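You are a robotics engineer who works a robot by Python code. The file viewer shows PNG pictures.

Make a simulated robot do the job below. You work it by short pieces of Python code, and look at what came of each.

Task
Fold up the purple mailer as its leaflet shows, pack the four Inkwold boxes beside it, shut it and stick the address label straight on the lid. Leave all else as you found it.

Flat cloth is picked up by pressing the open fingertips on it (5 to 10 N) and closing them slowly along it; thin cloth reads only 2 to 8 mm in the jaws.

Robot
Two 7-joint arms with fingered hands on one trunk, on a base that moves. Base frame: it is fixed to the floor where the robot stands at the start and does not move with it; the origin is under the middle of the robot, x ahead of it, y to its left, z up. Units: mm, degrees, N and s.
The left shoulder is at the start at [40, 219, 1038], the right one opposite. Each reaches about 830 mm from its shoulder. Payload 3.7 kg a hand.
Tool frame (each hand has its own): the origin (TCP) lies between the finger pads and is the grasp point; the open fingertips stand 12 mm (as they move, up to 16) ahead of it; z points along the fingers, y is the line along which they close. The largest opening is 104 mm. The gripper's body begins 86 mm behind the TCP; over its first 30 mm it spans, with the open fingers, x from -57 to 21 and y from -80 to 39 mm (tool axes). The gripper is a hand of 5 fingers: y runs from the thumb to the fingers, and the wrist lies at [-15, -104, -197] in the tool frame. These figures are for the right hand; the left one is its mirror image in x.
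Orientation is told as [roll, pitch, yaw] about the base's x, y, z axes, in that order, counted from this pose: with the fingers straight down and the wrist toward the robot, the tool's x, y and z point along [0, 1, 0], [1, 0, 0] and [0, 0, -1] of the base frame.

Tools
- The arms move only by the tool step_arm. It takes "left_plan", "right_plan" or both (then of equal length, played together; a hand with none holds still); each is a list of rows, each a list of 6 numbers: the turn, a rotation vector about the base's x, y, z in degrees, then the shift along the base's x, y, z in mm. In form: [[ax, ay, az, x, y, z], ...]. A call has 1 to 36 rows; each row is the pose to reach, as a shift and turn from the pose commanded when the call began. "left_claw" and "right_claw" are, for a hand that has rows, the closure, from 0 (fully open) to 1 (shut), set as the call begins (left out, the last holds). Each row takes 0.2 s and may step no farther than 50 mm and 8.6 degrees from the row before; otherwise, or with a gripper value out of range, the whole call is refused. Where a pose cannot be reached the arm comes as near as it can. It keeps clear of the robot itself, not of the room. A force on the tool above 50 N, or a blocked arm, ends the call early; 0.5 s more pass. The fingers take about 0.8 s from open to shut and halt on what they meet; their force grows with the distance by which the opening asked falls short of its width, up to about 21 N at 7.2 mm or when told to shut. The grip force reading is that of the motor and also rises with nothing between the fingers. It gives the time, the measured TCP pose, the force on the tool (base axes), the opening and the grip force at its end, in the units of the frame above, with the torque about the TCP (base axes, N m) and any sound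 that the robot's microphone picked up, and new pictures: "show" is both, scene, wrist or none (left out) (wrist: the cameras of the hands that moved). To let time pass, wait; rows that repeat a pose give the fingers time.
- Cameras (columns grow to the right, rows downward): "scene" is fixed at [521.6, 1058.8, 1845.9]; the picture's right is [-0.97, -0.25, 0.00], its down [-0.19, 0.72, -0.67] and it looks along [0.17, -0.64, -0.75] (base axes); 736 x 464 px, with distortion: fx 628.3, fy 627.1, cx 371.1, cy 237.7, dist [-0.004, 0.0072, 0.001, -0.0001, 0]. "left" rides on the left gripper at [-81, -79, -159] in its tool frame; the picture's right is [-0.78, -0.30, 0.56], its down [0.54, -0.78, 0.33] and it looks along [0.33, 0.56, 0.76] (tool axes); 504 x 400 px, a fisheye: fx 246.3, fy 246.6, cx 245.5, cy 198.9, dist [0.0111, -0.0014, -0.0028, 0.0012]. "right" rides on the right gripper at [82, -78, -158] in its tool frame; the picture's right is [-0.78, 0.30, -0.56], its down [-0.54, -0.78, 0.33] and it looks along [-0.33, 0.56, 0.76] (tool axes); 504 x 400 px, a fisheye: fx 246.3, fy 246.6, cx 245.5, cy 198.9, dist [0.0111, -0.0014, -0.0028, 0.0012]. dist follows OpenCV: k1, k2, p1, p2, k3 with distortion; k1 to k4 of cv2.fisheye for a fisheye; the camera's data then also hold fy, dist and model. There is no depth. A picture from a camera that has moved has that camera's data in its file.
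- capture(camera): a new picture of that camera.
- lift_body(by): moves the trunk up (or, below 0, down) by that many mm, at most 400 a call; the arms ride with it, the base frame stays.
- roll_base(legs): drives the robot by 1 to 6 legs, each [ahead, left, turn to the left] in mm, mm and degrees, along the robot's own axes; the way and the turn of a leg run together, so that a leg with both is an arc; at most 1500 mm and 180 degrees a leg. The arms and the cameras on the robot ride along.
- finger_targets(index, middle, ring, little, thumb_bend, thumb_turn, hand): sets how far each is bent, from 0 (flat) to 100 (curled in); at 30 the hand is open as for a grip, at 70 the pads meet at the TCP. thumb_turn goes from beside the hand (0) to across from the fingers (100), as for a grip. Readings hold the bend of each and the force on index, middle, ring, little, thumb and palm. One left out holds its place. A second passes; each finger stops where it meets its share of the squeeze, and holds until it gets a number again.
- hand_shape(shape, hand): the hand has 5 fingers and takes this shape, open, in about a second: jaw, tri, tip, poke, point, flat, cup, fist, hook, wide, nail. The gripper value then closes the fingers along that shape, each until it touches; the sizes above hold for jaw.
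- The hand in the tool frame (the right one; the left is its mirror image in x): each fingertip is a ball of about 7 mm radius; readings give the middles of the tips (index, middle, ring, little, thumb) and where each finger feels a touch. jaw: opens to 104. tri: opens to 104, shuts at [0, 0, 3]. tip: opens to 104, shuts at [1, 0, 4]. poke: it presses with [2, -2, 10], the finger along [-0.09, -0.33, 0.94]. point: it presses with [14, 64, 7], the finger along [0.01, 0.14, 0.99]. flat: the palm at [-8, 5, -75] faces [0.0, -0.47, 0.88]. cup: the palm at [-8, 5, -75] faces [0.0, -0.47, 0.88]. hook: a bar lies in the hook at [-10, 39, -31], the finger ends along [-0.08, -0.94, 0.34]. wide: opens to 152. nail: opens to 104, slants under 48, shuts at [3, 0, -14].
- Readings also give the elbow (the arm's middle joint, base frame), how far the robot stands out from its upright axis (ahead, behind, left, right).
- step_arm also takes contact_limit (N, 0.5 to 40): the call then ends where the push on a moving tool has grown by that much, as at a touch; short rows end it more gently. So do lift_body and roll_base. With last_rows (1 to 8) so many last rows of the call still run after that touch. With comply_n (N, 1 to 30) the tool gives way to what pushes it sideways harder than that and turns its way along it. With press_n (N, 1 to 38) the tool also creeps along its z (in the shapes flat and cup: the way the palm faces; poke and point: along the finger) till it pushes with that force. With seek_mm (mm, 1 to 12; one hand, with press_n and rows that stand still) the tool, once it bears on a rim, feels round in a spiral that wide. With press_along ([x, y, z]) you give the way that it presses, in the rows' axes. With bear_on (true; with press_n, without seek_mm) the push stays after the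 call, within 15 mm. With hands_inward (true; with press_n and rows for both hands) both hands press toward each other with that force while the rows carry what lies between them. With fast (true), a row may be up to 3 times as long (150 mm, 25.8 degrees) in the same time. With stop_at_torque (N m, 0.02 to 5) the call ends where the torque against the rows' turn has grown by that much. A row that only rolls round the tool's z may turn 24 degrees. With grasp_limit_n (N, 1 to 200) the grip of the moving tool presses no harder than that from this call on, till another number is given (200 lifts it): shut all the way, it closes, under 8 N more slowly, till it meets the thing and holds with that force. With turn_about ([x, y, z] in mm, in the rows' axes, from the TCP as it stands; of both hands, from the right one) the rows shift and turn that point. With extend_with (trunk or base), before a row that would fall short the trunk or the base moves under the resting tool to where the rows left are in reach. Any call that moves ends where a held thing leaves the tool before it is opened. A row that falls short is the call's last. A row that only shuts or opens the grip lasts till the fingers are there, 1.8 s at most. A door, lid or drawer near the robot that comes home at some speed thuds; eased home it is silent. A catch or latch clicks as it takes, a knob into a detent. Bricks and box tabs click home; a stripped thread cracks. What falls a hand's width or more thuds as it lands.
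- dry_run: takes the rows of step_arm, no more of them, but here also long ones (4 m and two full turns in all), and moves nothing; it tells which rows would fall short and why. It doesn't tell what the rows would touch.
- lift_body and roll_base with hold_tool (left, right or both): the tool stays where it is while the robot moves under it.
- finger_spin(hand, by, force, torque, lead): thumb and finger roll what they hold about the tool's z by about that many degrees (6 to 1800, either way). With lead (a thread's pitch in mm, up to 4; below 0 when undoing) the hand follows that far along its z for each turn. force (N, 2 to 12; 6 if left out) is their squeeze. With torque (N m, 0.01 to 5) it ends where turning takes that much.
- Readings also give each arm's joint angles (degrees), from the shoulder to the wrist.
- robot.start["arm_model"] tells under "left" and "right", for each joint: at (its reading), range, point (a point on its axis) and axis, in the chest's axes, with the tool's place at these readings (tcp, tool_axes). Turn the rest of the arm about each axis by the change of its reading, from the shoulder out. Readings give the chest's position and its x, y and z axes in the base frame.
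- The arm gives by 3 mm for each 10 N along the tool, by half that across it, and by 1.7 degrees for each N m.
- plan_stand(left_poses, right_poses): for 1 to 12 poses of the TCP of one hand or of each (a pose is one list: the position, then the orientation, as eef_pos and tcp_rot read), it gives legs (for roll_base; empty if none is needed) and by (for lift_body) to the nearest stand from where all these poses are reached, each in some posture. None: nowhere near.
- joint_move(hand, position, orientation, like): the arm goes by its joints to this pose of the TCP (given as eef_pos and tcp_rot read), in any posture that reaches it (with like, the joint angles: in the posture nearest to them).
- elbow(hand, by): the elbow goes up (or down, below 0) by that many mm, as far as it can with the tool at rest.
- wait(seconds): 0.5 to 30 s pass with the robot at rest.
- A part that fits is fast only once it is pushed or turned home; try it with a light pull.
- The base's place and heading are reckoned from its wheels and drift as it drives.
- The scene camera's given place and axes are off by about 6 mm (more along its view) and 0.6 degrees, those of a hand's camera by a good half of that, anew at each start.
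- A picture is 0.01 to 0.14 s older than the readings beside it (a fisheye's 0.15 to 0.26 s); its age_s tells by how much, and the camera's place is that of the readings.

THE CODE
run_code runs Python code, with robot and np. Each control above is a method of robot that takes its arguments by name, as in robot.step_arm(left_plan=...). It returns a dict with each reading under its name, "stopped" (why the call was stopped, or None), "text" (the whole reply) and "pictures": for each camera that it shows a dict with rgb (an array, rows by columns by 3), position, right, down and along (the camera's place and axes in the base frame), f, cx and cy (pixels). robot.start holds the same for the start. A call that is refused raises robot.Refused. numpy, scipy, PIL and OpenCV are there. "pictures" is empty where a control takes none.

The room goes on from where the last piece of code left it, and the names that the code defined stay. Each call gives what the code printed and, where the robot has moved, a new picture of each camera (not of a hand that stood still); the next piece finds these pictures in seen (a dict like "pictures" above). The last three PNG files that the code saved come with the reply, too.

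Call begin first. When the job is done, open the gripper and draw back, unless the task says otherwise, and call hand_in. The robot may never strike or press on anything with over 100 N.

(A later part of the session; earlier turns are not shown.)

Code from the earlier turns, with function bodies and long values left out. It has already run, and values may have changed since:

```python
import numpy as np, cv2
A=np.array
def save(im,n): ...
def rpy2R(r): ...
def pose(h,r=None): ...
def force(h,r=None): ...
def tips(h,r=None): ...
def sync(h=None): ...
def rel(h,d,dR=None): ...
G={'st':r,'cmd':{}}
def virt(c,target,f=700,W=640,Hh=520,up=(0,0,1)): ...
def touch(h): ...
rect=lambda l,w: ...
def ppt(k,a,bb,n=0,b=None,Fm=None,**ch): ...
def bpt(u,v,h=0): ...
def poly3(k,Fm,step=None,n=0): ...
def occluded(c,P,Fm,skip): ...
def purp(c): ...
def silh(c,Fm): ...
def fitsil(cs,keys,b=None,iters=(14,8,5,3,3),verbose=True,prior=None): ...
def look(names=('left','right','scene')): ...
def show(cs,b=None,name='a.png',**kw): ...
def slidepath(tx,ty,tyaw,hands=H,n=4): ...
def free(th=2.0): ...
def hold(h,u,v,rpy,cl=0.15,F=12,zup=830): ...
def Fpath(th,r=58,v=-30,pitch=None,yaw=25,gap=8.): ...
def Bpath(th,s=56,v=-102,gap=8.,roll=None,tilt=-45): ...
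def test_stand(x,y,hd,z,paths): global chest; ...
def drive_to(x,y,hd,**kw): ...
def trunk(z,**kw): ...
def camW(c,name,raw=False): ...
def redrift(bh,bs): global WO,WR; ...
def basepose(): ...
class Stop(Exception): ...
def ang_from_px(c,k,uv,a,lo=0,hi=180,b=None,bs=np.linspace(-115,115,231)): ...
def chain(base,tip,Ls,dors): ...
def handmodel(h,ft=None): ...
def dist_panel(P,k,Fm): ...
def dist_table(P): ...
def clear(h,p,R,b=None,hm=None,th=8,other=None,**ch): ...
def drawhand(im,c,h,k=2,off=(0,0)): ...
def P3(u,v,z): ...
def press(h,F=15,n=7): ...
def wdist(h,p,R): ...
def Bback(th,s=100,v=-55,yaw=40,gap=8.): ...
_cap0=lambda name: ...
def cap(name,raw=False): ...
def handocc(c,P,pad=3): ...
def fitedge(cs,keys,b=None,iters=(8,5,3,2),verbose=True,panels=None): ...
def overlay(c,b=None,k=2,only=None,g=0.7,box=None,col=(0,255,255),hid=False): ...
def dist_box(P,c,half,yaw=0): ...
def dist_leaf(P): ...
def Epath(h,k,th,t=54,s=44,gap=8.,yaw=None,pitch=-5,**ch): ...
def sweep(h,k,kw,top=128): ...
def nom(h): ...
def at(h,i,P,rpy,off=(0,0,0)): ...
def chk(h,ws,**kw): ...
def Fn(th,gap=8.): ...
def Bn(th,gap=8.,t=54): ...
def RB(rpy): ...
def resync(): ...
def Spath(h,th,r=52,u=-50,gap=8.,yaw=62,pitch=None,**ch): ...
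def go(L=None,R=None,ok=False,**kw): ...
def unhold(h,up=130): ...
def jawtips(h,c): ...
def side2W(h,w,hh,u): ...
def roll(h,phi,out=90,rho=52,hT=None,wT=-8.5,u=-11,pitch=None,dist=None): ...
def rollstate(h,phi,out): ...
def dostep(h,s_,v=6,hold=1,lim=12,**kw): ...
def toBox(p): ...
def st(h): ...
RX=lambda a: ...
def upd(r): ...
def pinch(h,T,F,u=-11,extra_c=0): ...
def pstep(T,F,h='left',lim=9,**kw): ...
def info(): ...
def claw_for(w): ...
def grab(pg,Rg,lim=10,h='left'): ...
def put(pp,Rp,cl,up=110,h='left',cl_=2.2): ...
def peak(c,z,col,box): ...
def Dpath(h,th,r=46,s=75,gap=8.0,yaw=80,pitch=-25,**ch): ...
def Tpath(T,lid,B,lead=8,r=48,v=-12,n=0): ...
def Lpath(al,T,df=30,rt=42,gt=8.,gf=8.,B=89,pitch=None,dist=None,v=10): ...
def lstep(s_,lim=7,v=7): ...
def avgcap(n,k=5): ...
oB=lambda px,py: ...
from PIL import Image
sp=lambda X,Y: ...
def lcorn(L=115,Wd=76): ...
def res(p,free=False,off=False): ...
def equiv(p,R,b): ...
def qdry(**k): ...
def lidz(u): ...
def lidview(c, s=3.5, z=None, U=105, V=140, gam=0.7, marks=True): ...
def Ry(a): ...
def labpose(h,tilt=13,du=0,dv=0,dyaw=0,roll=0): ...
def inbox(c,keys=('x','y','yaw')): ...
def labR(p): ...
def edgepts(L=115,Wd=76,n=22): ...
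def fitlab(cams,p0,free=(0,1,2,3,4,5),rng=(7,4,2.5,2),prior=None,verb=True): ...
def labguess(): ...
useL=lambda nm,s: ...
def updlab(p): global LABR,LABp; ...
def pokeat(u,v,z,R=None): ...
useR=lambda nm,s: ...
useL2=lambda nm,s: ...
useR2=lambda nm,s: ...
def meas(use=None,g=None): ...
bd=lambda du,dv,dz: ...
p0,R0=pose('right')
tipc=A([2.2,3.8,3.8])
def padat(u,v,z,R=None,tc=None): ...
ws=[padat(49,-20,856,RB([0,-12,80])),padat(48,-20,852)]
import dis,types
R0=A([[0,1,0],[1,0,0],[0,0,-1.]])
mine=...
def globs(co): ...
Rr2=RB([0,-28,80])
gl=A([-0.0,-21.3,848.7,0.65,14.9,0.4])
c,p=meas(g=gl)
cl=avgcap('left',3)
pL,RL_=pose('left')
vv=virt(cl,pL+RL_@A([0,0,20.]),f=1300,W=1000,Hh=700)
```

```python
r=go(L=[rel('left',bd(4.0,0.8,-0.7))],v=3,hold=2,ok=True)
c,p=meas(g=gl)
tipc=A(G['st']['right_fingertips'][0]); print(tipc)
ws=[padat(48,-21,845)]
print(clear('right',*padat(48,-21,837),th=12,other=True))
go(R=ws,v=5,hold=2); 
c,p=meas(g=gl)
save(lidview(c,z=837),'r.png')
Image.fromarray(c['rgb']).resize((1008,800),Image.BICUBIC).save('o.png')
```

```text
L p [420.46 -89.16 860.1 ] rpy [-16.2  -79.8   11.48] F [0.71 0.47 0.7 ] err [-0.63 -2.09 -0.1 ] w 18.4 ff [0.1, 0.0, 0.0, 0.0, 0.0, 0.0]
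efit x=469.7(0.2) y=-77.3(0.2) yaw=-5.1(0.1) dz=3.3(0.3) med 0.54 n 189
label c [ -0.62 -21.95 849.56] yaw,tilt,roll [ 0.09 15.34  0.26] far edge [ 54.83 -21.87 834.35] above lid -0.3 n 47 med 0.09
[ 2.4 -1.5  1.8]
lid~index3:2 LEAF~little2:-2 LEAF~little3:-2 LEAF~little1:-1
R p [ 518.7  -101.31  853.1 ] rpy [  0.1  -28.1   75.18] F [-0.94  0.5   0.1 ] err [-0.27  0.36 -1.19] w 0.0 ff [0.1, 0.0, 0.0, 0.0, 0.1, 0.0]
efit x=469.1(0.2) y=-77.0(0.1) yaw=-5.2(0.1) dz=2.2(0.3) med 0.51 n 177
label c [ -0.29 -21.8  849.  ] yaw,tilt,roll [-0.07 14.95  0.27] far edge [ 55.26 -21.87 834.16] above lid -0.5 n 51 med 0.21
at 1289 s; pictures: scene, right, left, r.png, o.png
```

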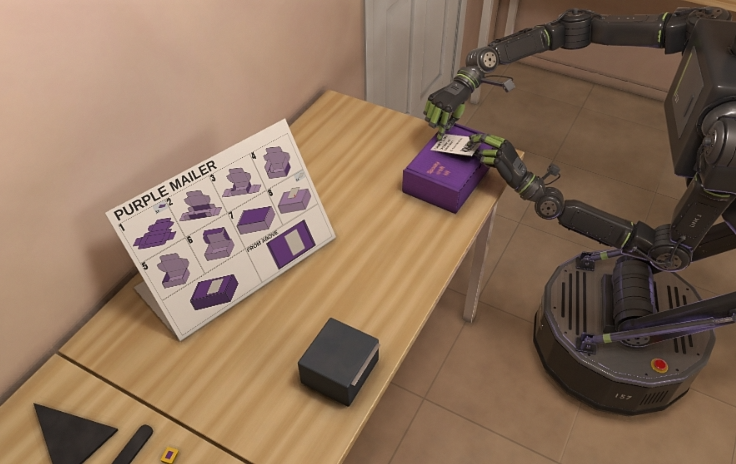

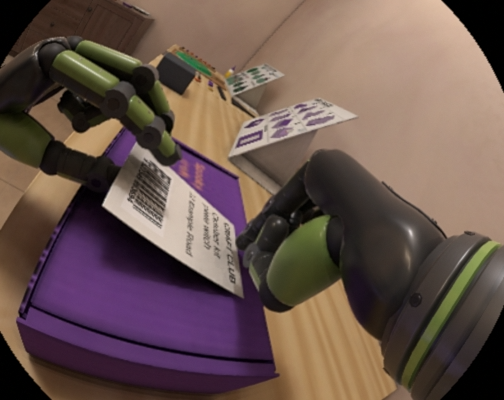

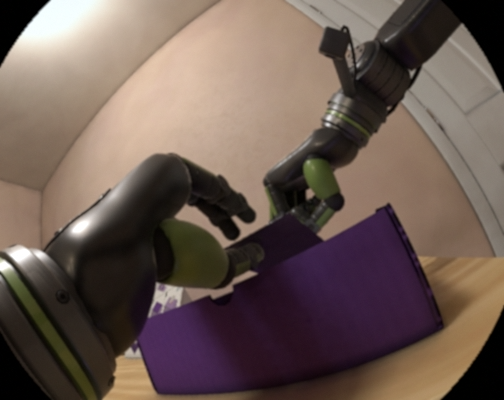

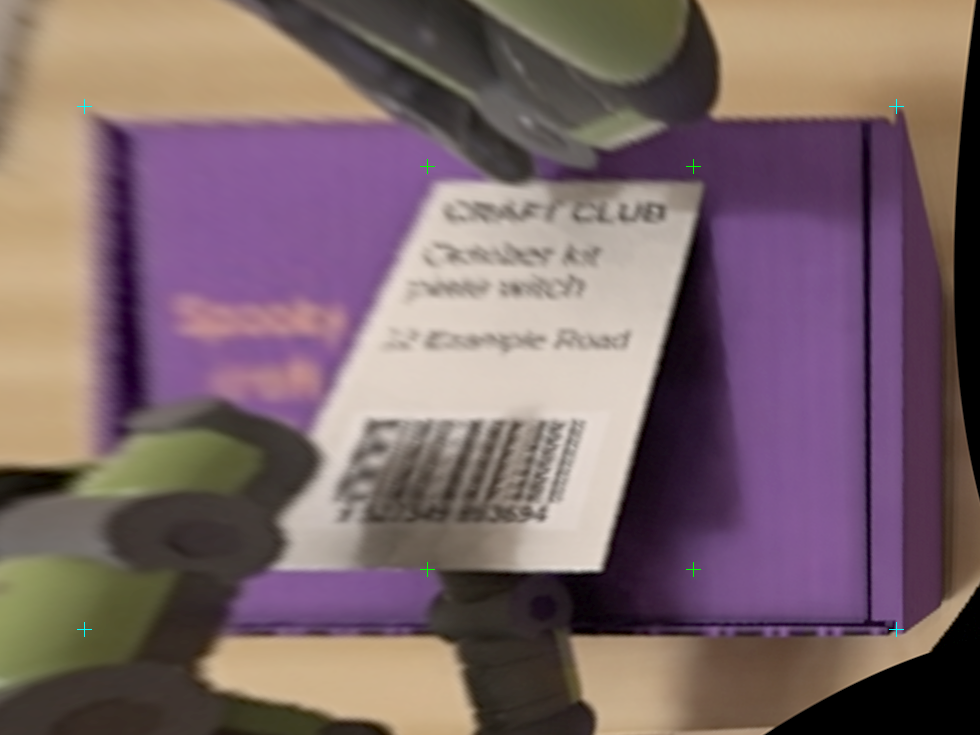

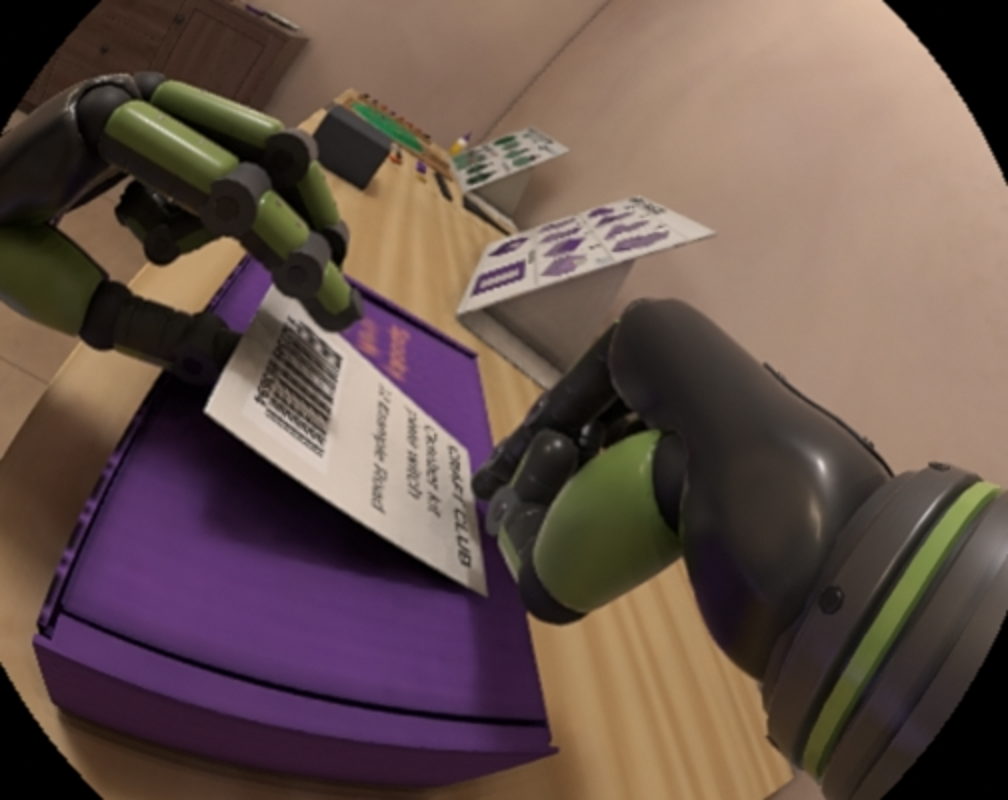

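```python
go(R=[padat(46,-21.5,842)],v=3,hold=1)
go(R=[rel('right',[0,0,0])],hold=10,press_n=2.2,press_along=[0,0,-1],bear_on=True); touch('right'); print(G['st']['right_fingertips'][0],force('right'))
c,p=meas(g=gl)
for k_ in range(2):
    r=go(L=[rel('left',bd(-4.5,0,-0.3))],v=2,hold=1,ok=True); print(G['st']['left_finger forces'],G['st']['right_finger forces'],force('right'),G['st']['right_fingertips'][0])
    c,p=meas(g=p)
    if p[0]<-3: break
save(lidview(c,z=837),'r.png')
Image.fromarray(c['rgb']).resize((1008,800),Image.BICUBIC).save('o.png')
```

```text
R p [ 516.49 -102.85  852.7 ] rpy [  0.1  -28.1   75.18] F [-0.63  0.06  0.  ] err [-0.44 -0.86  1.41] w 0.0 ff [0.0, 0.0, 0.1, 0.1, 0.1, 0.0]
R p [ 516.08 -102.43  844.5 ] rpy [  0.1  -28.    74.98] F [ 0.61 -0.88  1.1 ] err [0. 0. 0.] w 0.0 ff [1.3, 0.0, 0.1, 0.0, 0.1, 0.1]
  right index tool [2.7, 1.2, 8.9] W [514.81 -96.67 837.21]
[2.8, 3.1, 4.5] [ 0.61 -0.88  1.1 ]
efit x=469.4(0.2) y=-78.4(0.1) yaw=-5.1(0.1) dz=2.4(0.3) med 0.47 n 179
label c [ -0.45 -21.94 848.95] yaw,tilt,roll [ 0.03 15.04  0.27] far edge [ 55.08 -21.91 834.04] above lid -0.6 n 51 med 0.02
L p [415.95 -88.77 860.7 ] rpy [-16.2  -79.8   11.58] F [-0.07 -0.12 -0.1 ] err [-0.65 -2.09  0.8 ] w 18.4 ff [0.0, 0.0, 0.0, 0.0, 0.2, 0.0]
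[0.0, 0.0, 0.0, 0.0, 0.2, 0.0] [2.8, 0.1, 0.0, 0.1, 0.0, 0.0] [0.48 1.03 2.3 ] [2.8, 3.1, 4.5]
efit x=468.7(0.2) y=-77.0(0.1) yaw=-5.2(0.1) dz=2.4(0.3) med 0.42 n 173
label c [ -0.81 -21.23 848.17] yaw,tilt,roll [-0.07 14.49  0.43] far edge [ 54.86 -21.3  833.78] above lid -0.9 n 50 med 0.03
L p [411.59 -87.21 858.8 ] rpy [-16.3  -79.8   11.48] F [ 0.13  0.34 -0.5 ] err [-0.53 -0.93 -0.8 ] w 18.4 ff [0.1, 0.0, 0.0, 0.0, 0.1, 0.0]
[0.1, 0.0, 0.0, 0.0, 0.1, 0.0] [2.9, 0.0, 0.0, 0.0, 0.1, 0.0] [0.55 0.74 2.1 ] [3.5, -3.1, 2.0]
efit x=469.4(0.1) y=-77.5(0.1) yaw=-5.3(0.1) dz=2.1(0.3) med 0.39 n 178
label c [ -2.5  -24.46 847.78] yaw,tilt,roll [ 0.44 13.54  0.23] far edge [ 53.4  -24.03 834.33] above lid -0.3 n 51 med 0.05
at 1295 s; pictures: scene, right, left, r.png, o.png
```

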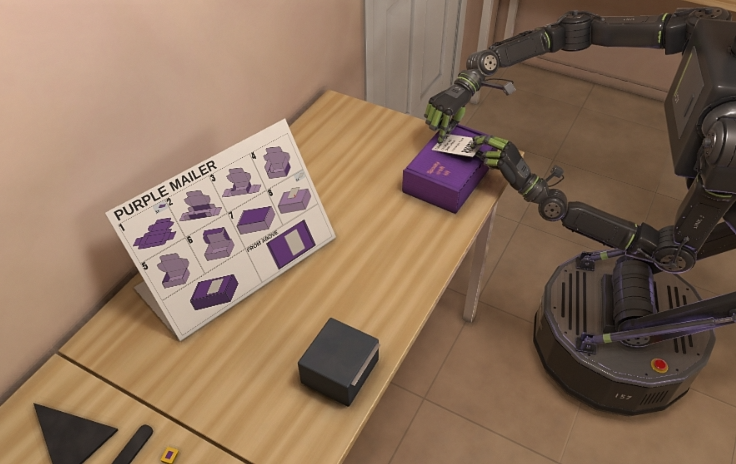

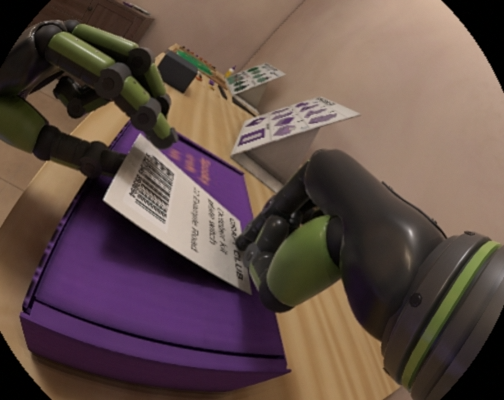

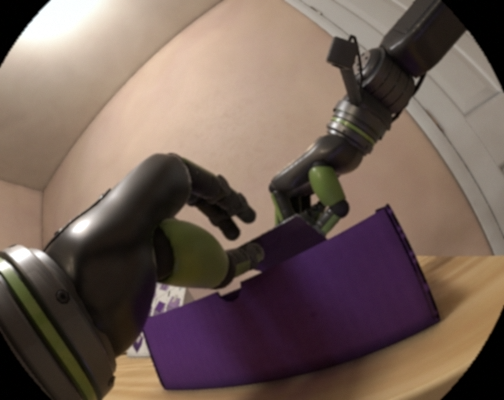

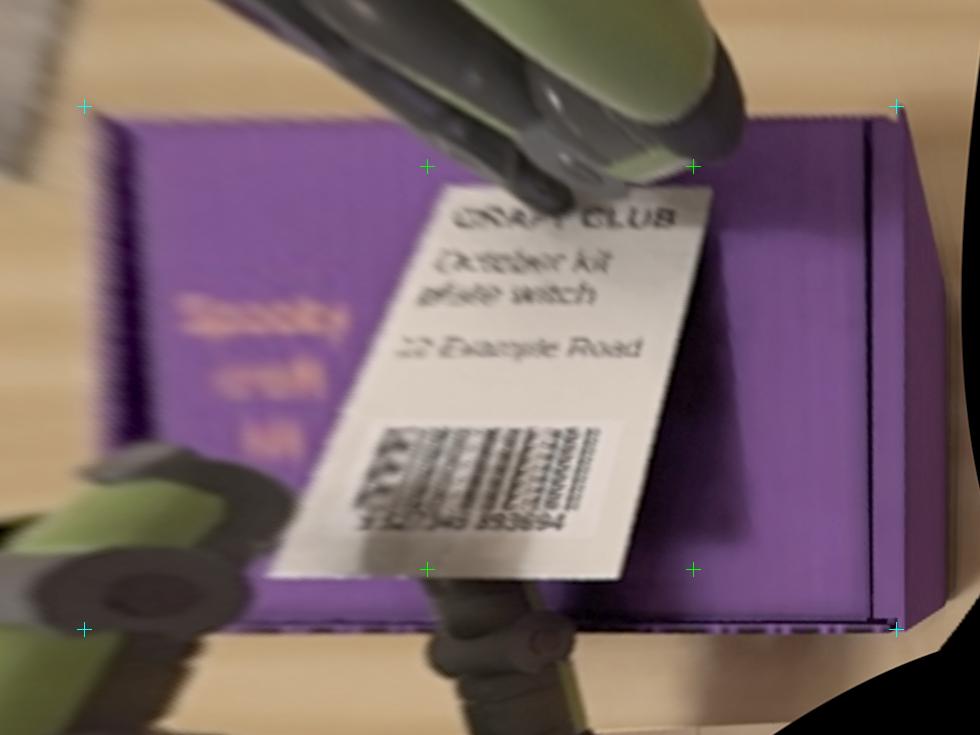

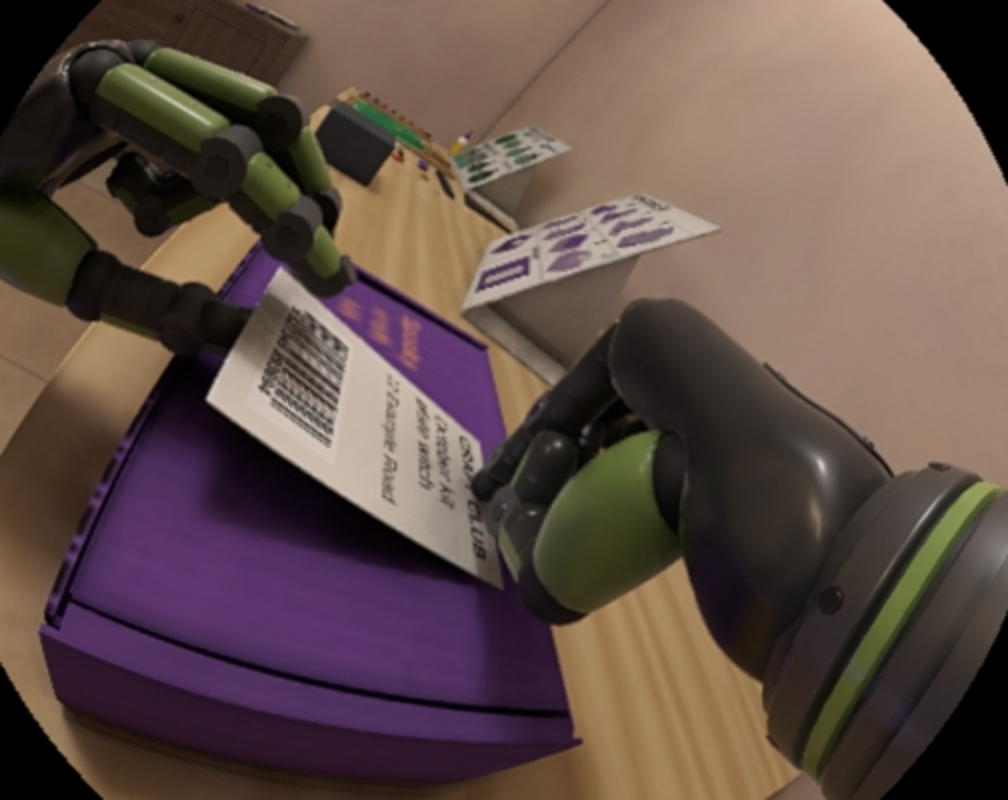

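```python
print(pose('right')[0],pose('left')[0])
r=go(L=[rel('left',bd(2.0,3.0,0))],R=[rel('right',bd(2.5,4.0,0))],v=2,hold=2,ok=True); touch('right'); print(G['st']['left_finger forces'],G['st']['right_finger forces'],force('right'))
c,p=meas(g=p+[1,2,0,0,0,0])
save(lidview(c,z=837),'r.png')
```

```text
[ 517.15 -100.85  846.3 ] [411.59 -87.21 858.8 ]
L p [413.45 -85.03 859.7 ] rpy [-16.3  -79.8   11.48] F [ 0.06  0.63 -0.2 ] err [-0.93 -1.57  0.1 ] w 18.4 ff [0.0, 0.0, 0.1, 0.1, 0.1, 0.0]
R p [519.13 -98.75 845.7 ] rpy [  0.2  -28.    75.08] F [ 0.4  -0.83  1.4 ] err [ 0.2  -0.08  1.2 ] w 0.0 ff [1.1, 0.1, 0.0, 0.1, 0.1, 0.0]
  right index tool [3.6, -2.0, 7.4] W [516.07 -96.17 838.24]
[0.0, 0.0, 0.1, 0.1, 0.1, 0.0] [1.1, 0.1, 0.0, 0.1, 0.1, 0.0] [ 0.4  -0.83  1.4 ]
efit x=469.2(0.2) y=-77.4(0.1) yaw=-5.2(0.1) dz=1.9(0.3) med 0.45 n 173
label c [ -2.51 -23.65 848.13] yaw,tilt,roll [ 0.1  14.22  0.36] far edge [ 53.22 -23.55 834.01] above lid -0.6 n 51 med 0.02
at 1297 s; pictures: scene, right, r.png
```

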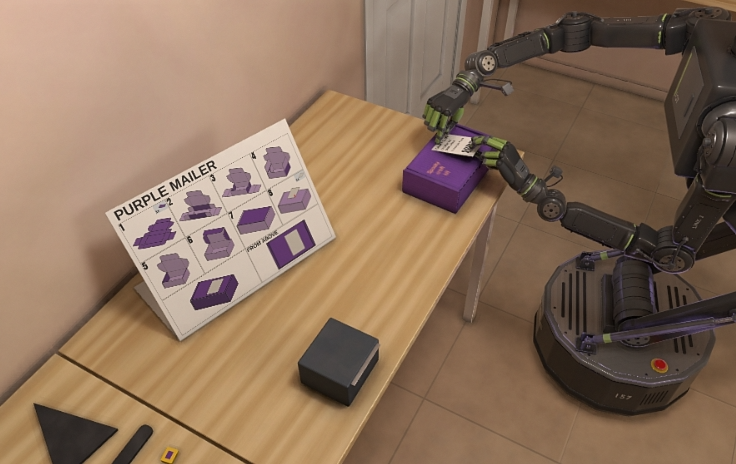

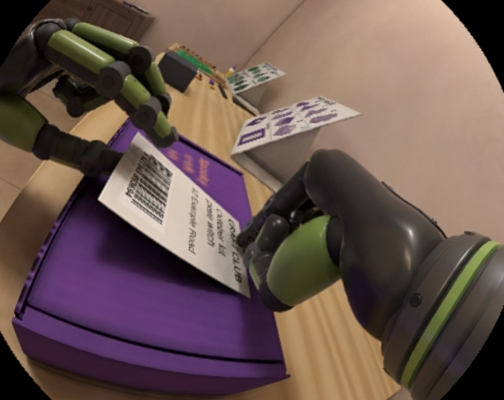

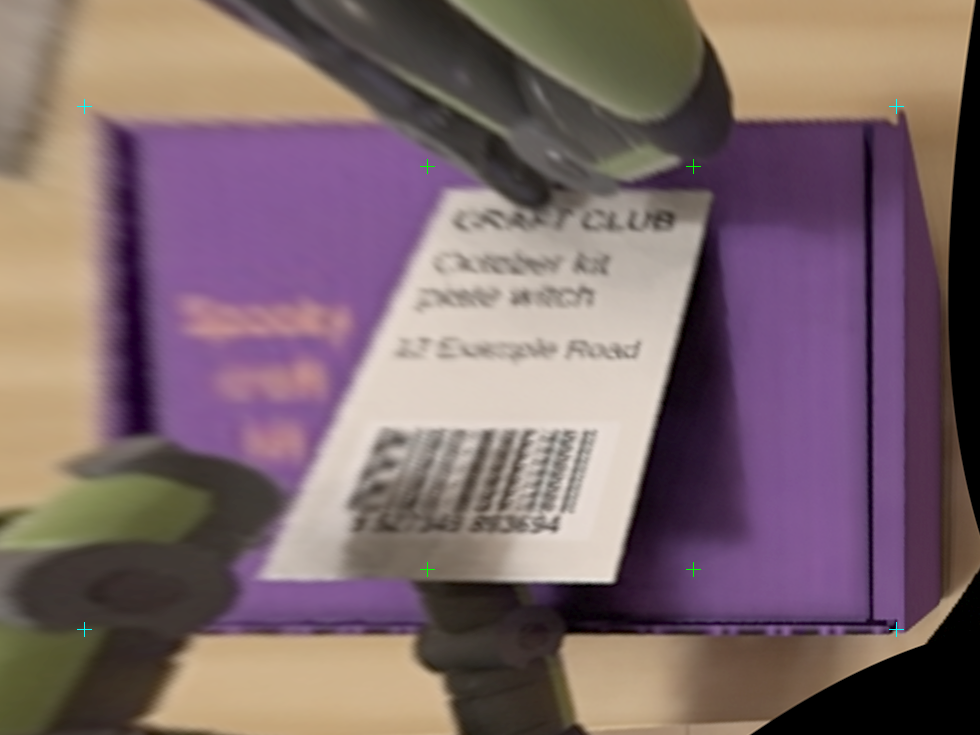

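```python
go(R=[rel('right',bd(-1.0,0,0))],hold=3,press_n=1.8,press_along=[0,0,-1],bear_on=True); touch('right')
r=go(L=[rel('left',bd(-16,-1.2,-1.0))],v=2.5,hold=3,ok=True); print(G['st']['left_finger forces'],G['st']['right_finger forces'],force('right'))
c=avgcap('right',3)
save(lidview(c,z=836),'r.png')
Image.fromarray(c['rgb']).resize((1008,800),Image.BICUBIC).save('o.png')
```

```text
R p [518.67 -97.63 844.5 ] rpy [  0.1  -28.1   74.98] F [-0.23  0.56  1.8 ] err [0. 0. 0.] w 0.0 ff [1.5, 0.0, 0.0, 0.1, 0.0, 0.0]
  right index tool [2.8, -2.0, 7.9] W [516.46 -95.01 836.59]
L p [398.9 -85.1 859.1] rpy [-16.3  -79.8   11.48] F [-0.4 -0.5 -0.2] err [ 0.55 -1.88  0.5 ] w 18.4 ff [0.1, 0.1, 0.0, 0.0, 0.1, 0.0]
[0.1, 0.1, 0.0, 0.0, 0.1, 0.0] [2.0, 0.1, 0.0, 0.0, 0.0, 0.0] [-0.34 -0.28  1.9 ]
at 1300 s; pictures: scene, left, r.png, o.png
```

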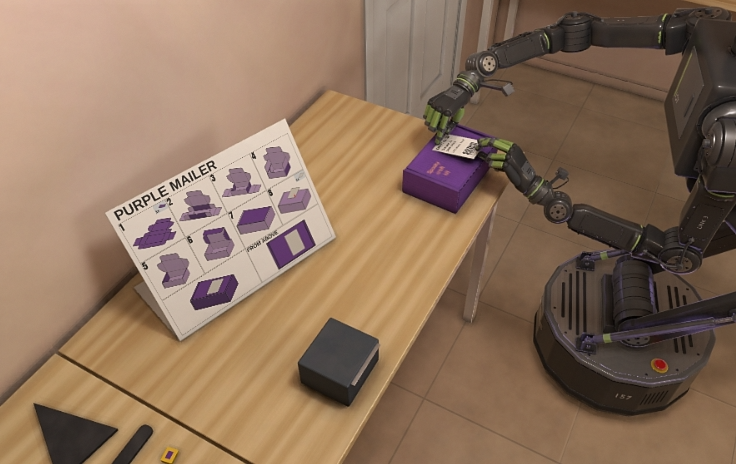

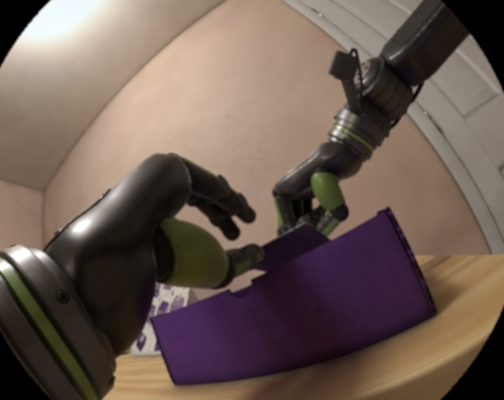

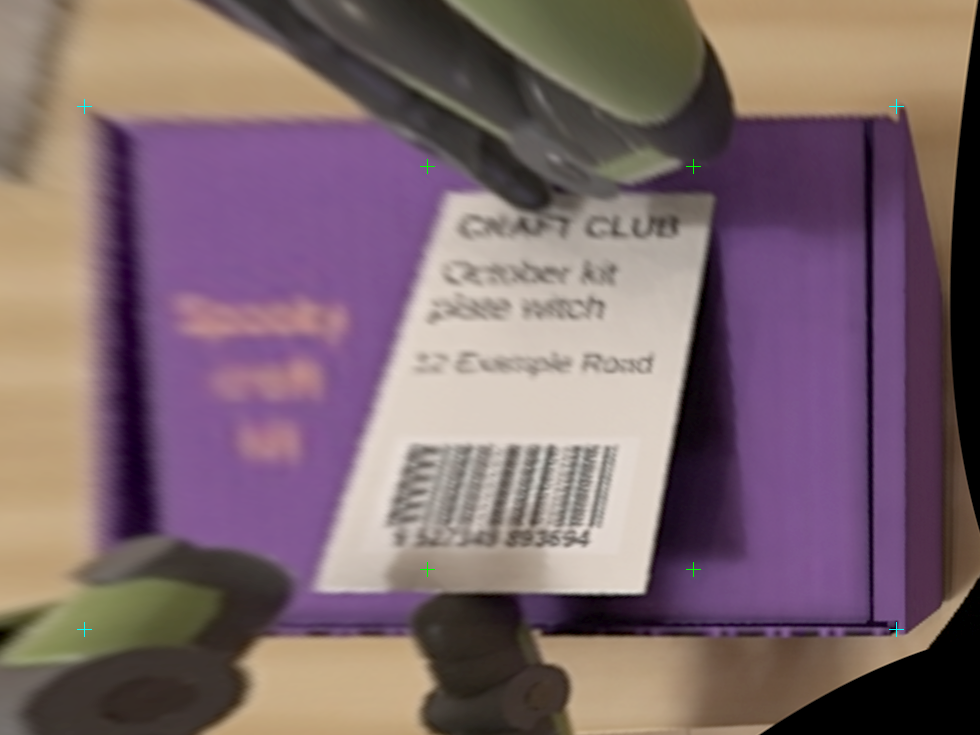

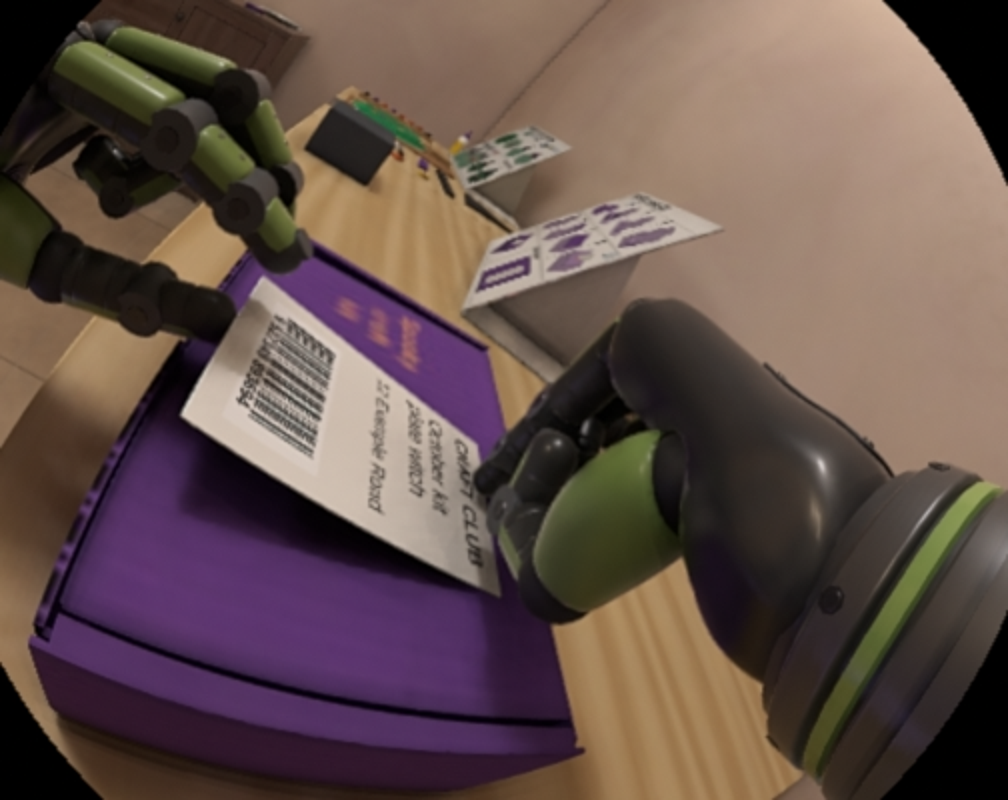

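```python
c,p=meas(g=A([-5,-24.5,845,0,10.5,0.3]))
cl=avgcap('left',3); pL,RL_=pose('left')
vv=virt(cl,pL+RL_@A([0,0,20.]),f=1600,W=1000,Hh=700)
save((255*(vv['rgb']/255.)**0.5).astype(np.uint8),'l.png')
tb=tips('left')[4]; print('thumb ball',toBox(tb),tb[2]); ne=p[:3]-labR(p)[:,0]*57.5; print('near edge',ne)
vr=virt(c,tb,f=1500,W=900,Hh=700)
save((255*(vr['rgb']/255.)**0.5).astype(np.uint8),'r.png')
```

```text
efit x=468.7(0.1) y=-77.8(0.1) yaw=-5.3(0.1) dz=1.6(0.3) med 0.39 n 177
label c [ -4.65 -24.65 845.16] yaw,tilt,roll [ 0.26 10.96  0.23] far edge [ 51.8  -24.39 834.23] above lid -0.3 n 51 med 0.05
thumb ball [-68.41 -16.69  91.4 ] 853.1042527580531
near edge [-61.1  -24.91 856.09]
at 1300 s; pictures: l.png, r.png
```

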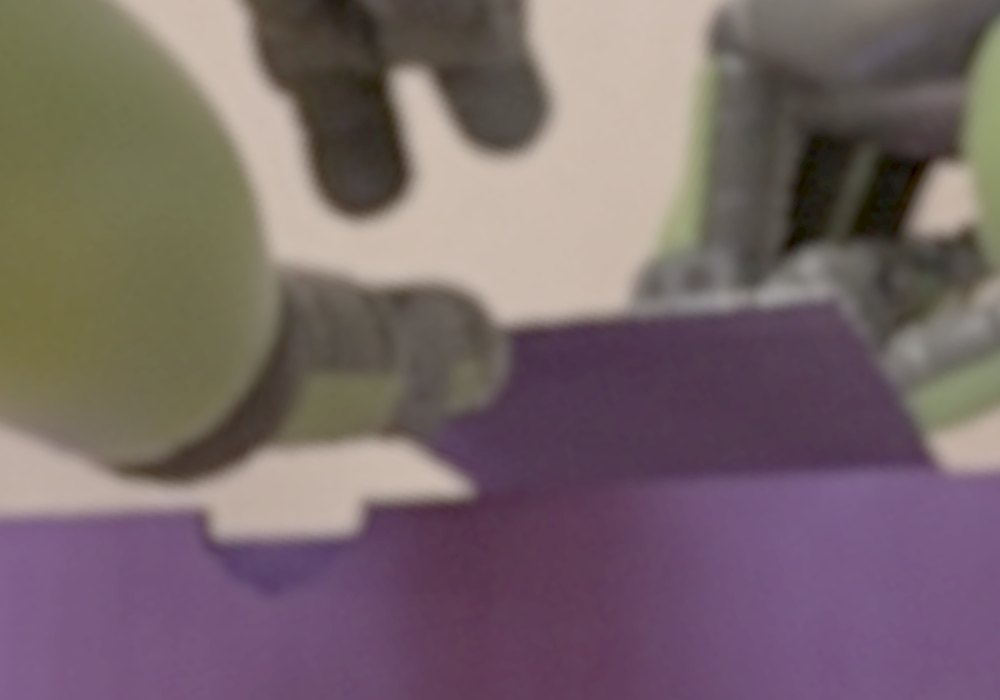

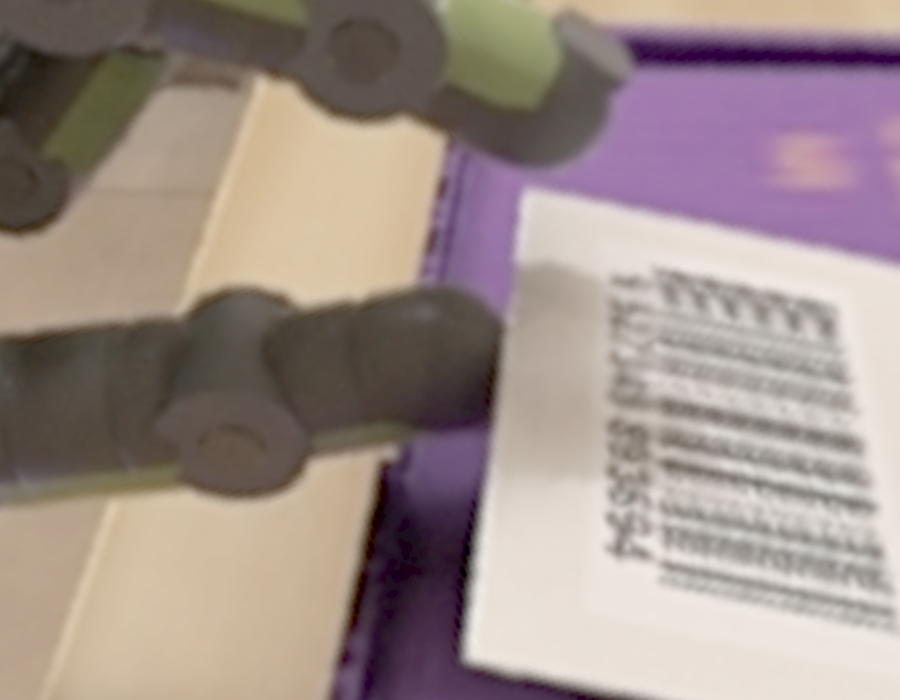

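```python
go(R=[rel('right',bd(0,0,0.2))],hold=3,press_n=1.0,press_along=[0,0,-1],bear_on=True); touch('right')
r=go(L=[rel('left',bd(4.5,0,0.5))],v=2,hold=2,ok=True); print(G['st']['left_finger forces'],G['st']['right_finger forces'],force('right'),force('left'))
c,p=meas(g=A([-2,-24.5,845,0,11,0.3]))
save(lidview(c,z=836),'r.png')
vr=virt(c,tips('left')[4],f=1500,W=900,Hh=700)
save((255*(vr['rgb']/255.)**0.5).astype(np.uint8),'o.png')
```

```text
R p [517.71 -98.36 843.7 ] rpy [  0.1  -28.1   74.98] F [-0.46  1.54  0.9 ] err [0. 0. 0.] w 0.0 ff [0.8, 0.1, 0.1, 0.0, 0.0, 0.0]
  right index tool [3.8, -3.3, 7.8] W [514.22 -96.64 835.27]
L p [401.47 -83.79 858.7 ] rpy [-16.3  -79.9   11.48] F [0.54 0.33 0.8 ] err [-1.36 -0.17 -0.4 ] w 18.4 ff [0.0, 0.1, 0.1, 0.0, 0.1, 0.0]
[0.0, 0.1, 0.1, 0.0, 0.1, 0.0] [0.3, 0.0, 0.0, 0.0, 0.0, 0.0] [ 0.77 -0.23  0.  ] [0.54 0.33 0.8 ]
efit x=468.8(0.2) y=-77.4(0.1) yaw=-5.1(0.1) dz=2.9(0.3) med 0.45 n 175
label c [ -6.02 -26.97 847.11] yaw,tilt,roll [-0.18 13.12  0.4 ] far edge [ 49.98 -27.15 834.05] above lid -0.5 n 51 med 0.04
at 1302 s; pictures: scene, left, r.png, o.png
```

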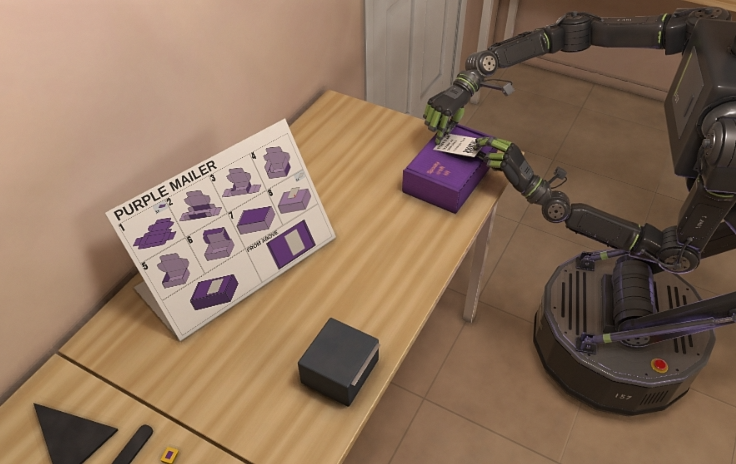

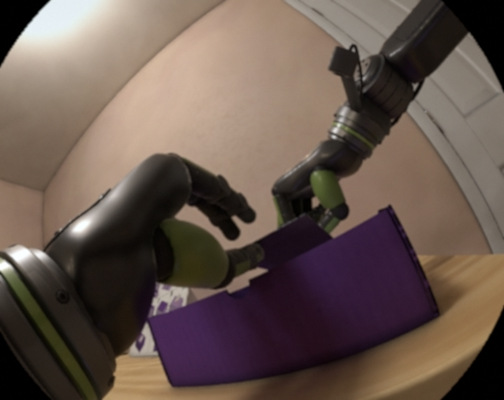

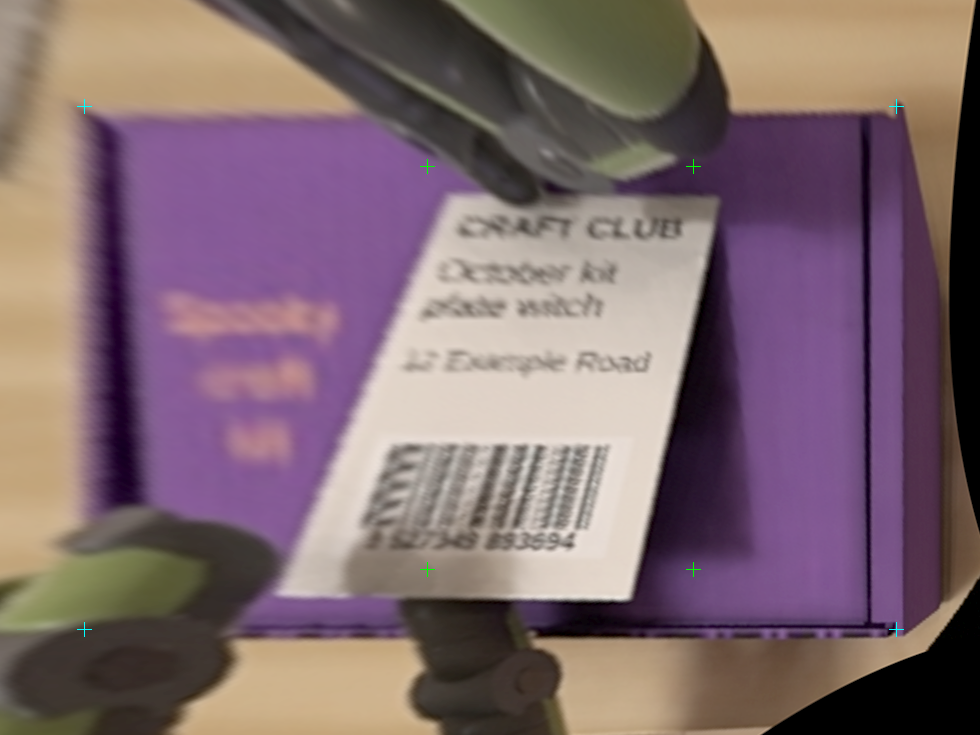

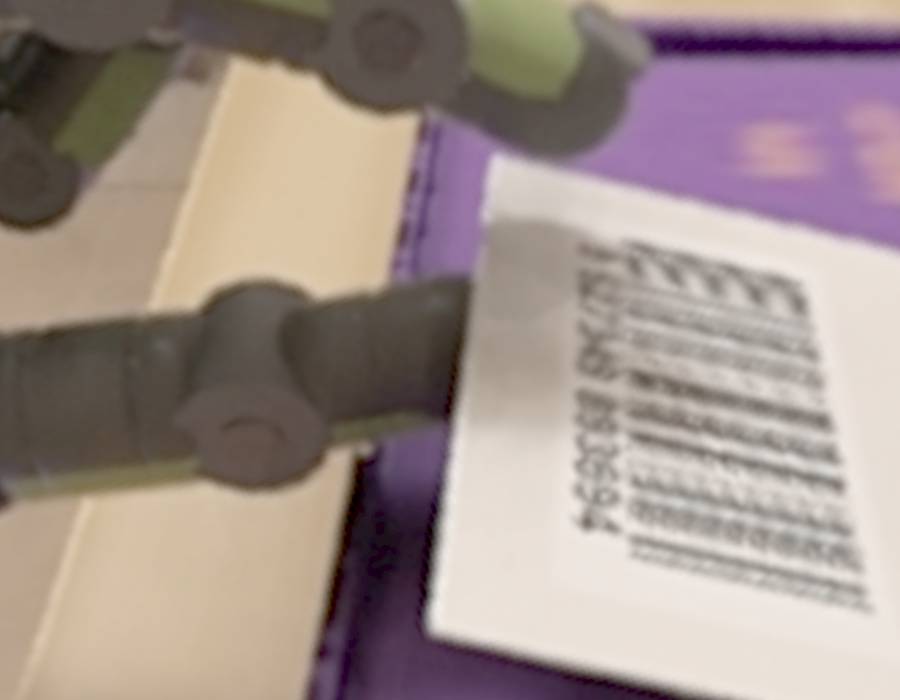

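```python
pr_,Rr_=pose('right'); sync('right')
go(R=[(pr_+[0,0,12],Rr_)],v=3,hold=1,ok=True); free()
c,p=meas(g=p)
r=go(L=[rel('left',bd(12,-1.0,1.0))],v=2,hold=2,ok=True); print(G['st']['left_finger forces'])
c,p=meas(g=p+[2,0,1,0,1,0])
tb=tips('left')[4]; ne=p[:3]-labR(p)[:,0]*57.5; print('thumb ball',toBox(tb),tb[2],'near edge',ne)
save(lidview(c,z=836),'r.png')
vr=virt(c,tips('left')[4],f=1500,W=900,Hh=700)
save((255*(vr['rgb']/255.)**0.5).astype(np.uint8),'o.png')
```

```text
R p [518.47 -97.67 856.4 ] rpy [  0.1  -28.3   75.08] F [-0.35  0.64  0.6 ] err [0.64 0.76 0.9 ] w 0.0 ff [0.0, 0.1, 0.0, 0.0, 0.0, 0.0]
efit x=470.0(0.2) y=-78.4(0.1) yaw=-4.6(0.1) dz=4.3(0.3) med 0.65 n 167
label c [ -7.94 -26.83 847.98] yaw,tilt,roll [-0.78 13.1   0.3 ] far edge [ 48.05 -27.59 834.95] above lid 0.4 n 51 med 0.02
L p [414.18 -87.74 859.8 ] rpy [-16.3  -79.9   11.48] F [-0.25  0.66  0.3 ] err [-0.51 -2.04 -0.3 ] w 18.4 ff [0.0, 0.1, 0.0, 0.0, 0.1, 0.0]
[0.0, 0.1, 0.0, 0.0, 0.1, 0.0]
efit x=468.9(0.2) y=-78.3(0.2) yaw=-4.9(0.1) dz=2.6(0.3) med 0.61 n 180
label c [ -3.63 -26.05 848.67] yaw,tilt,roll [-1.58 14.73  0.32] far edge [ 51.96 -27.58 834.05] above lid -0.5 n 51 med 0.04
thumb ball [-52.94 -17.94  92.11] 853.8072283968165 near edge [-59.22 -24.52 863.29]
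at 1305 s; pictures: scene, right, left, r.png, o.png
```

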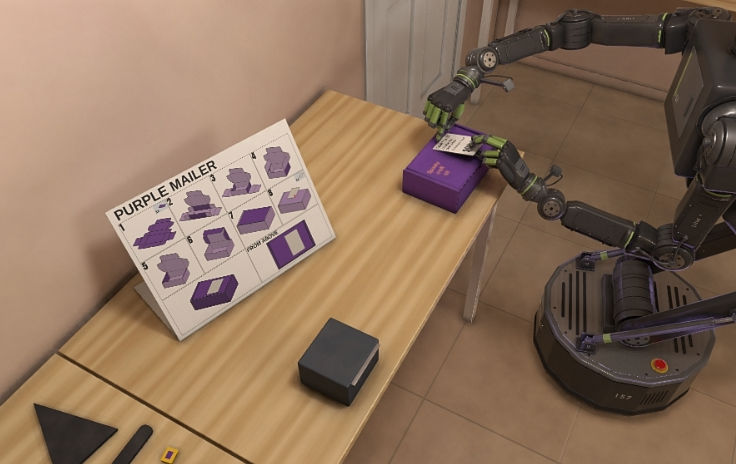

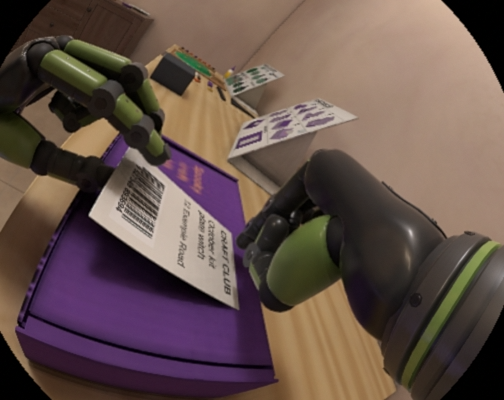

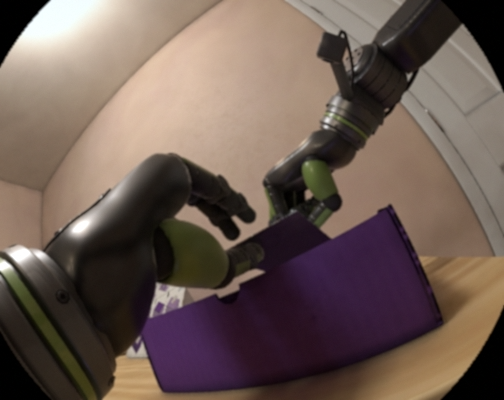

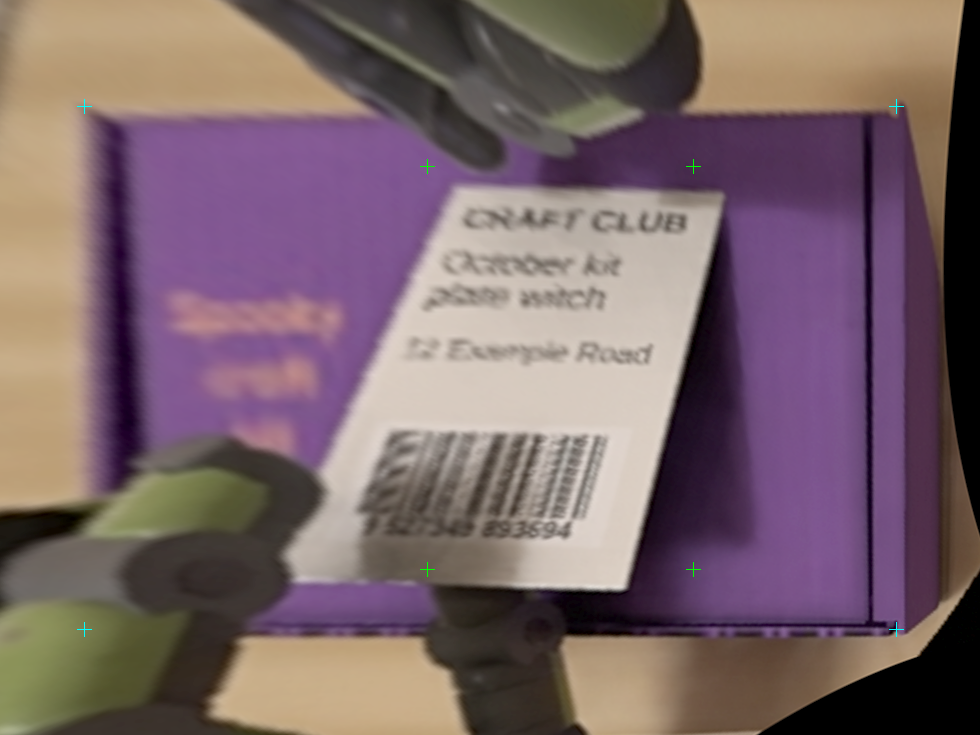

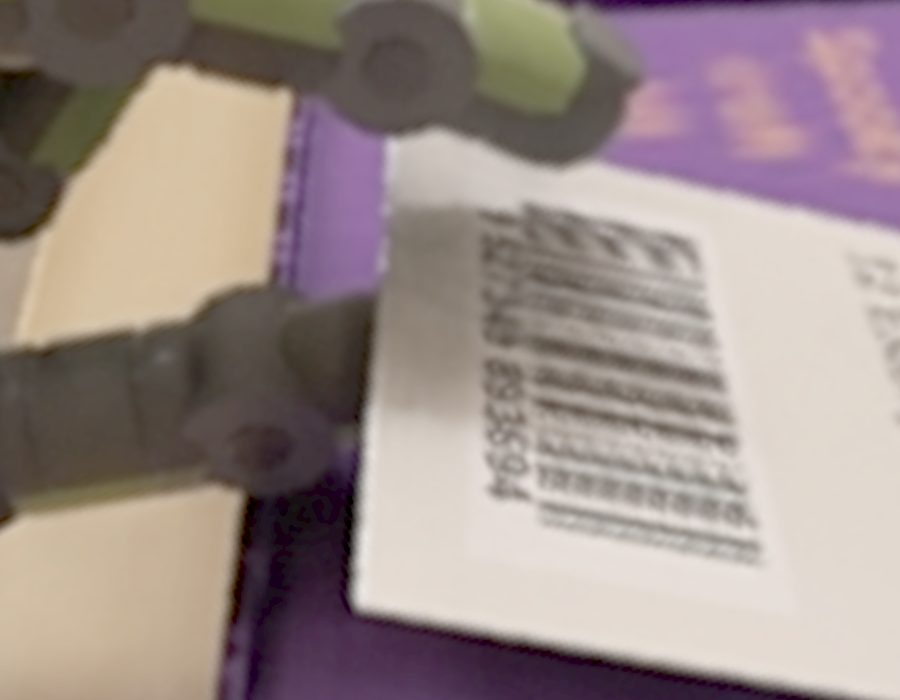

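```python
r=go(L=[rel('left',[0,0,0])],lc=1.0,hold=8,grasp_limit_n=10,ok=True); touch('left'); print(G['st']['left_fingertips'])
r=go(L=[rel('left',[0,0,4])],v=2,hold=1,ok=True)
c,p=meas(g=p+[0,0,3,0,0,0])
save(lidview(c,z=836),'r.png')
vr=virt(c,tips('left')[4],f=1500,W=900,Hh=700)
save((255*(vr['rgb']/255.)**0.5).astype(np.uint8),'o.png')
```

```text
L p [414.06 -87.66 859.6 ] rpy [-16.4  -79.8   11.48] F [ 0.28 -0.34  0.2 ] err [-0.63 -1.96 -0.5 ] w 0.0 ff [4.8, 4.0, 0.0, 0.0, 8.7, 0.0]
  left index tool [-8.5, 1.6, 3.3] W [416.88 -96.36 861.04]
  left middle tool [8.9, 2.4, 2.9] W [418.05 -78.98 861.02]
  left thumb tool [0.3, 1.1, 2.8] W [417.02 -87.58 860.19]
[[-8.2, 5.9, 4.1], [9.8, 6.8, 2.8], [25.2, -7.4, -63.4], [36.4, -6.8, -68.2], [0.0, -3.9, 1.9]]
L p [414.83 -87.9  862.7 ] rpy [-16.1  -79.8   11.18] F [-0.72  0.45  0.7 ] err [ 0.14 -2.2  -1.4 ] w 0.0 ff [4.9, 4.0, 0.0, 0.0, 8.7, 0.0]
efit x=470.6(0.2) y=-78.1(0.2) yaw=-4.9(0.1) dz=1.3(0.3) med 0.69 n 168
label c [ -7.09 -27.79 851.47] yaw,tilt,roll [-4.99 14.61 -0.8 ] far edge [ 48.34 -32.63 836.97] above lid 2.5 n 49 med 0.02
at 1308 s; pictures: scene, left, r.png, o.png
```

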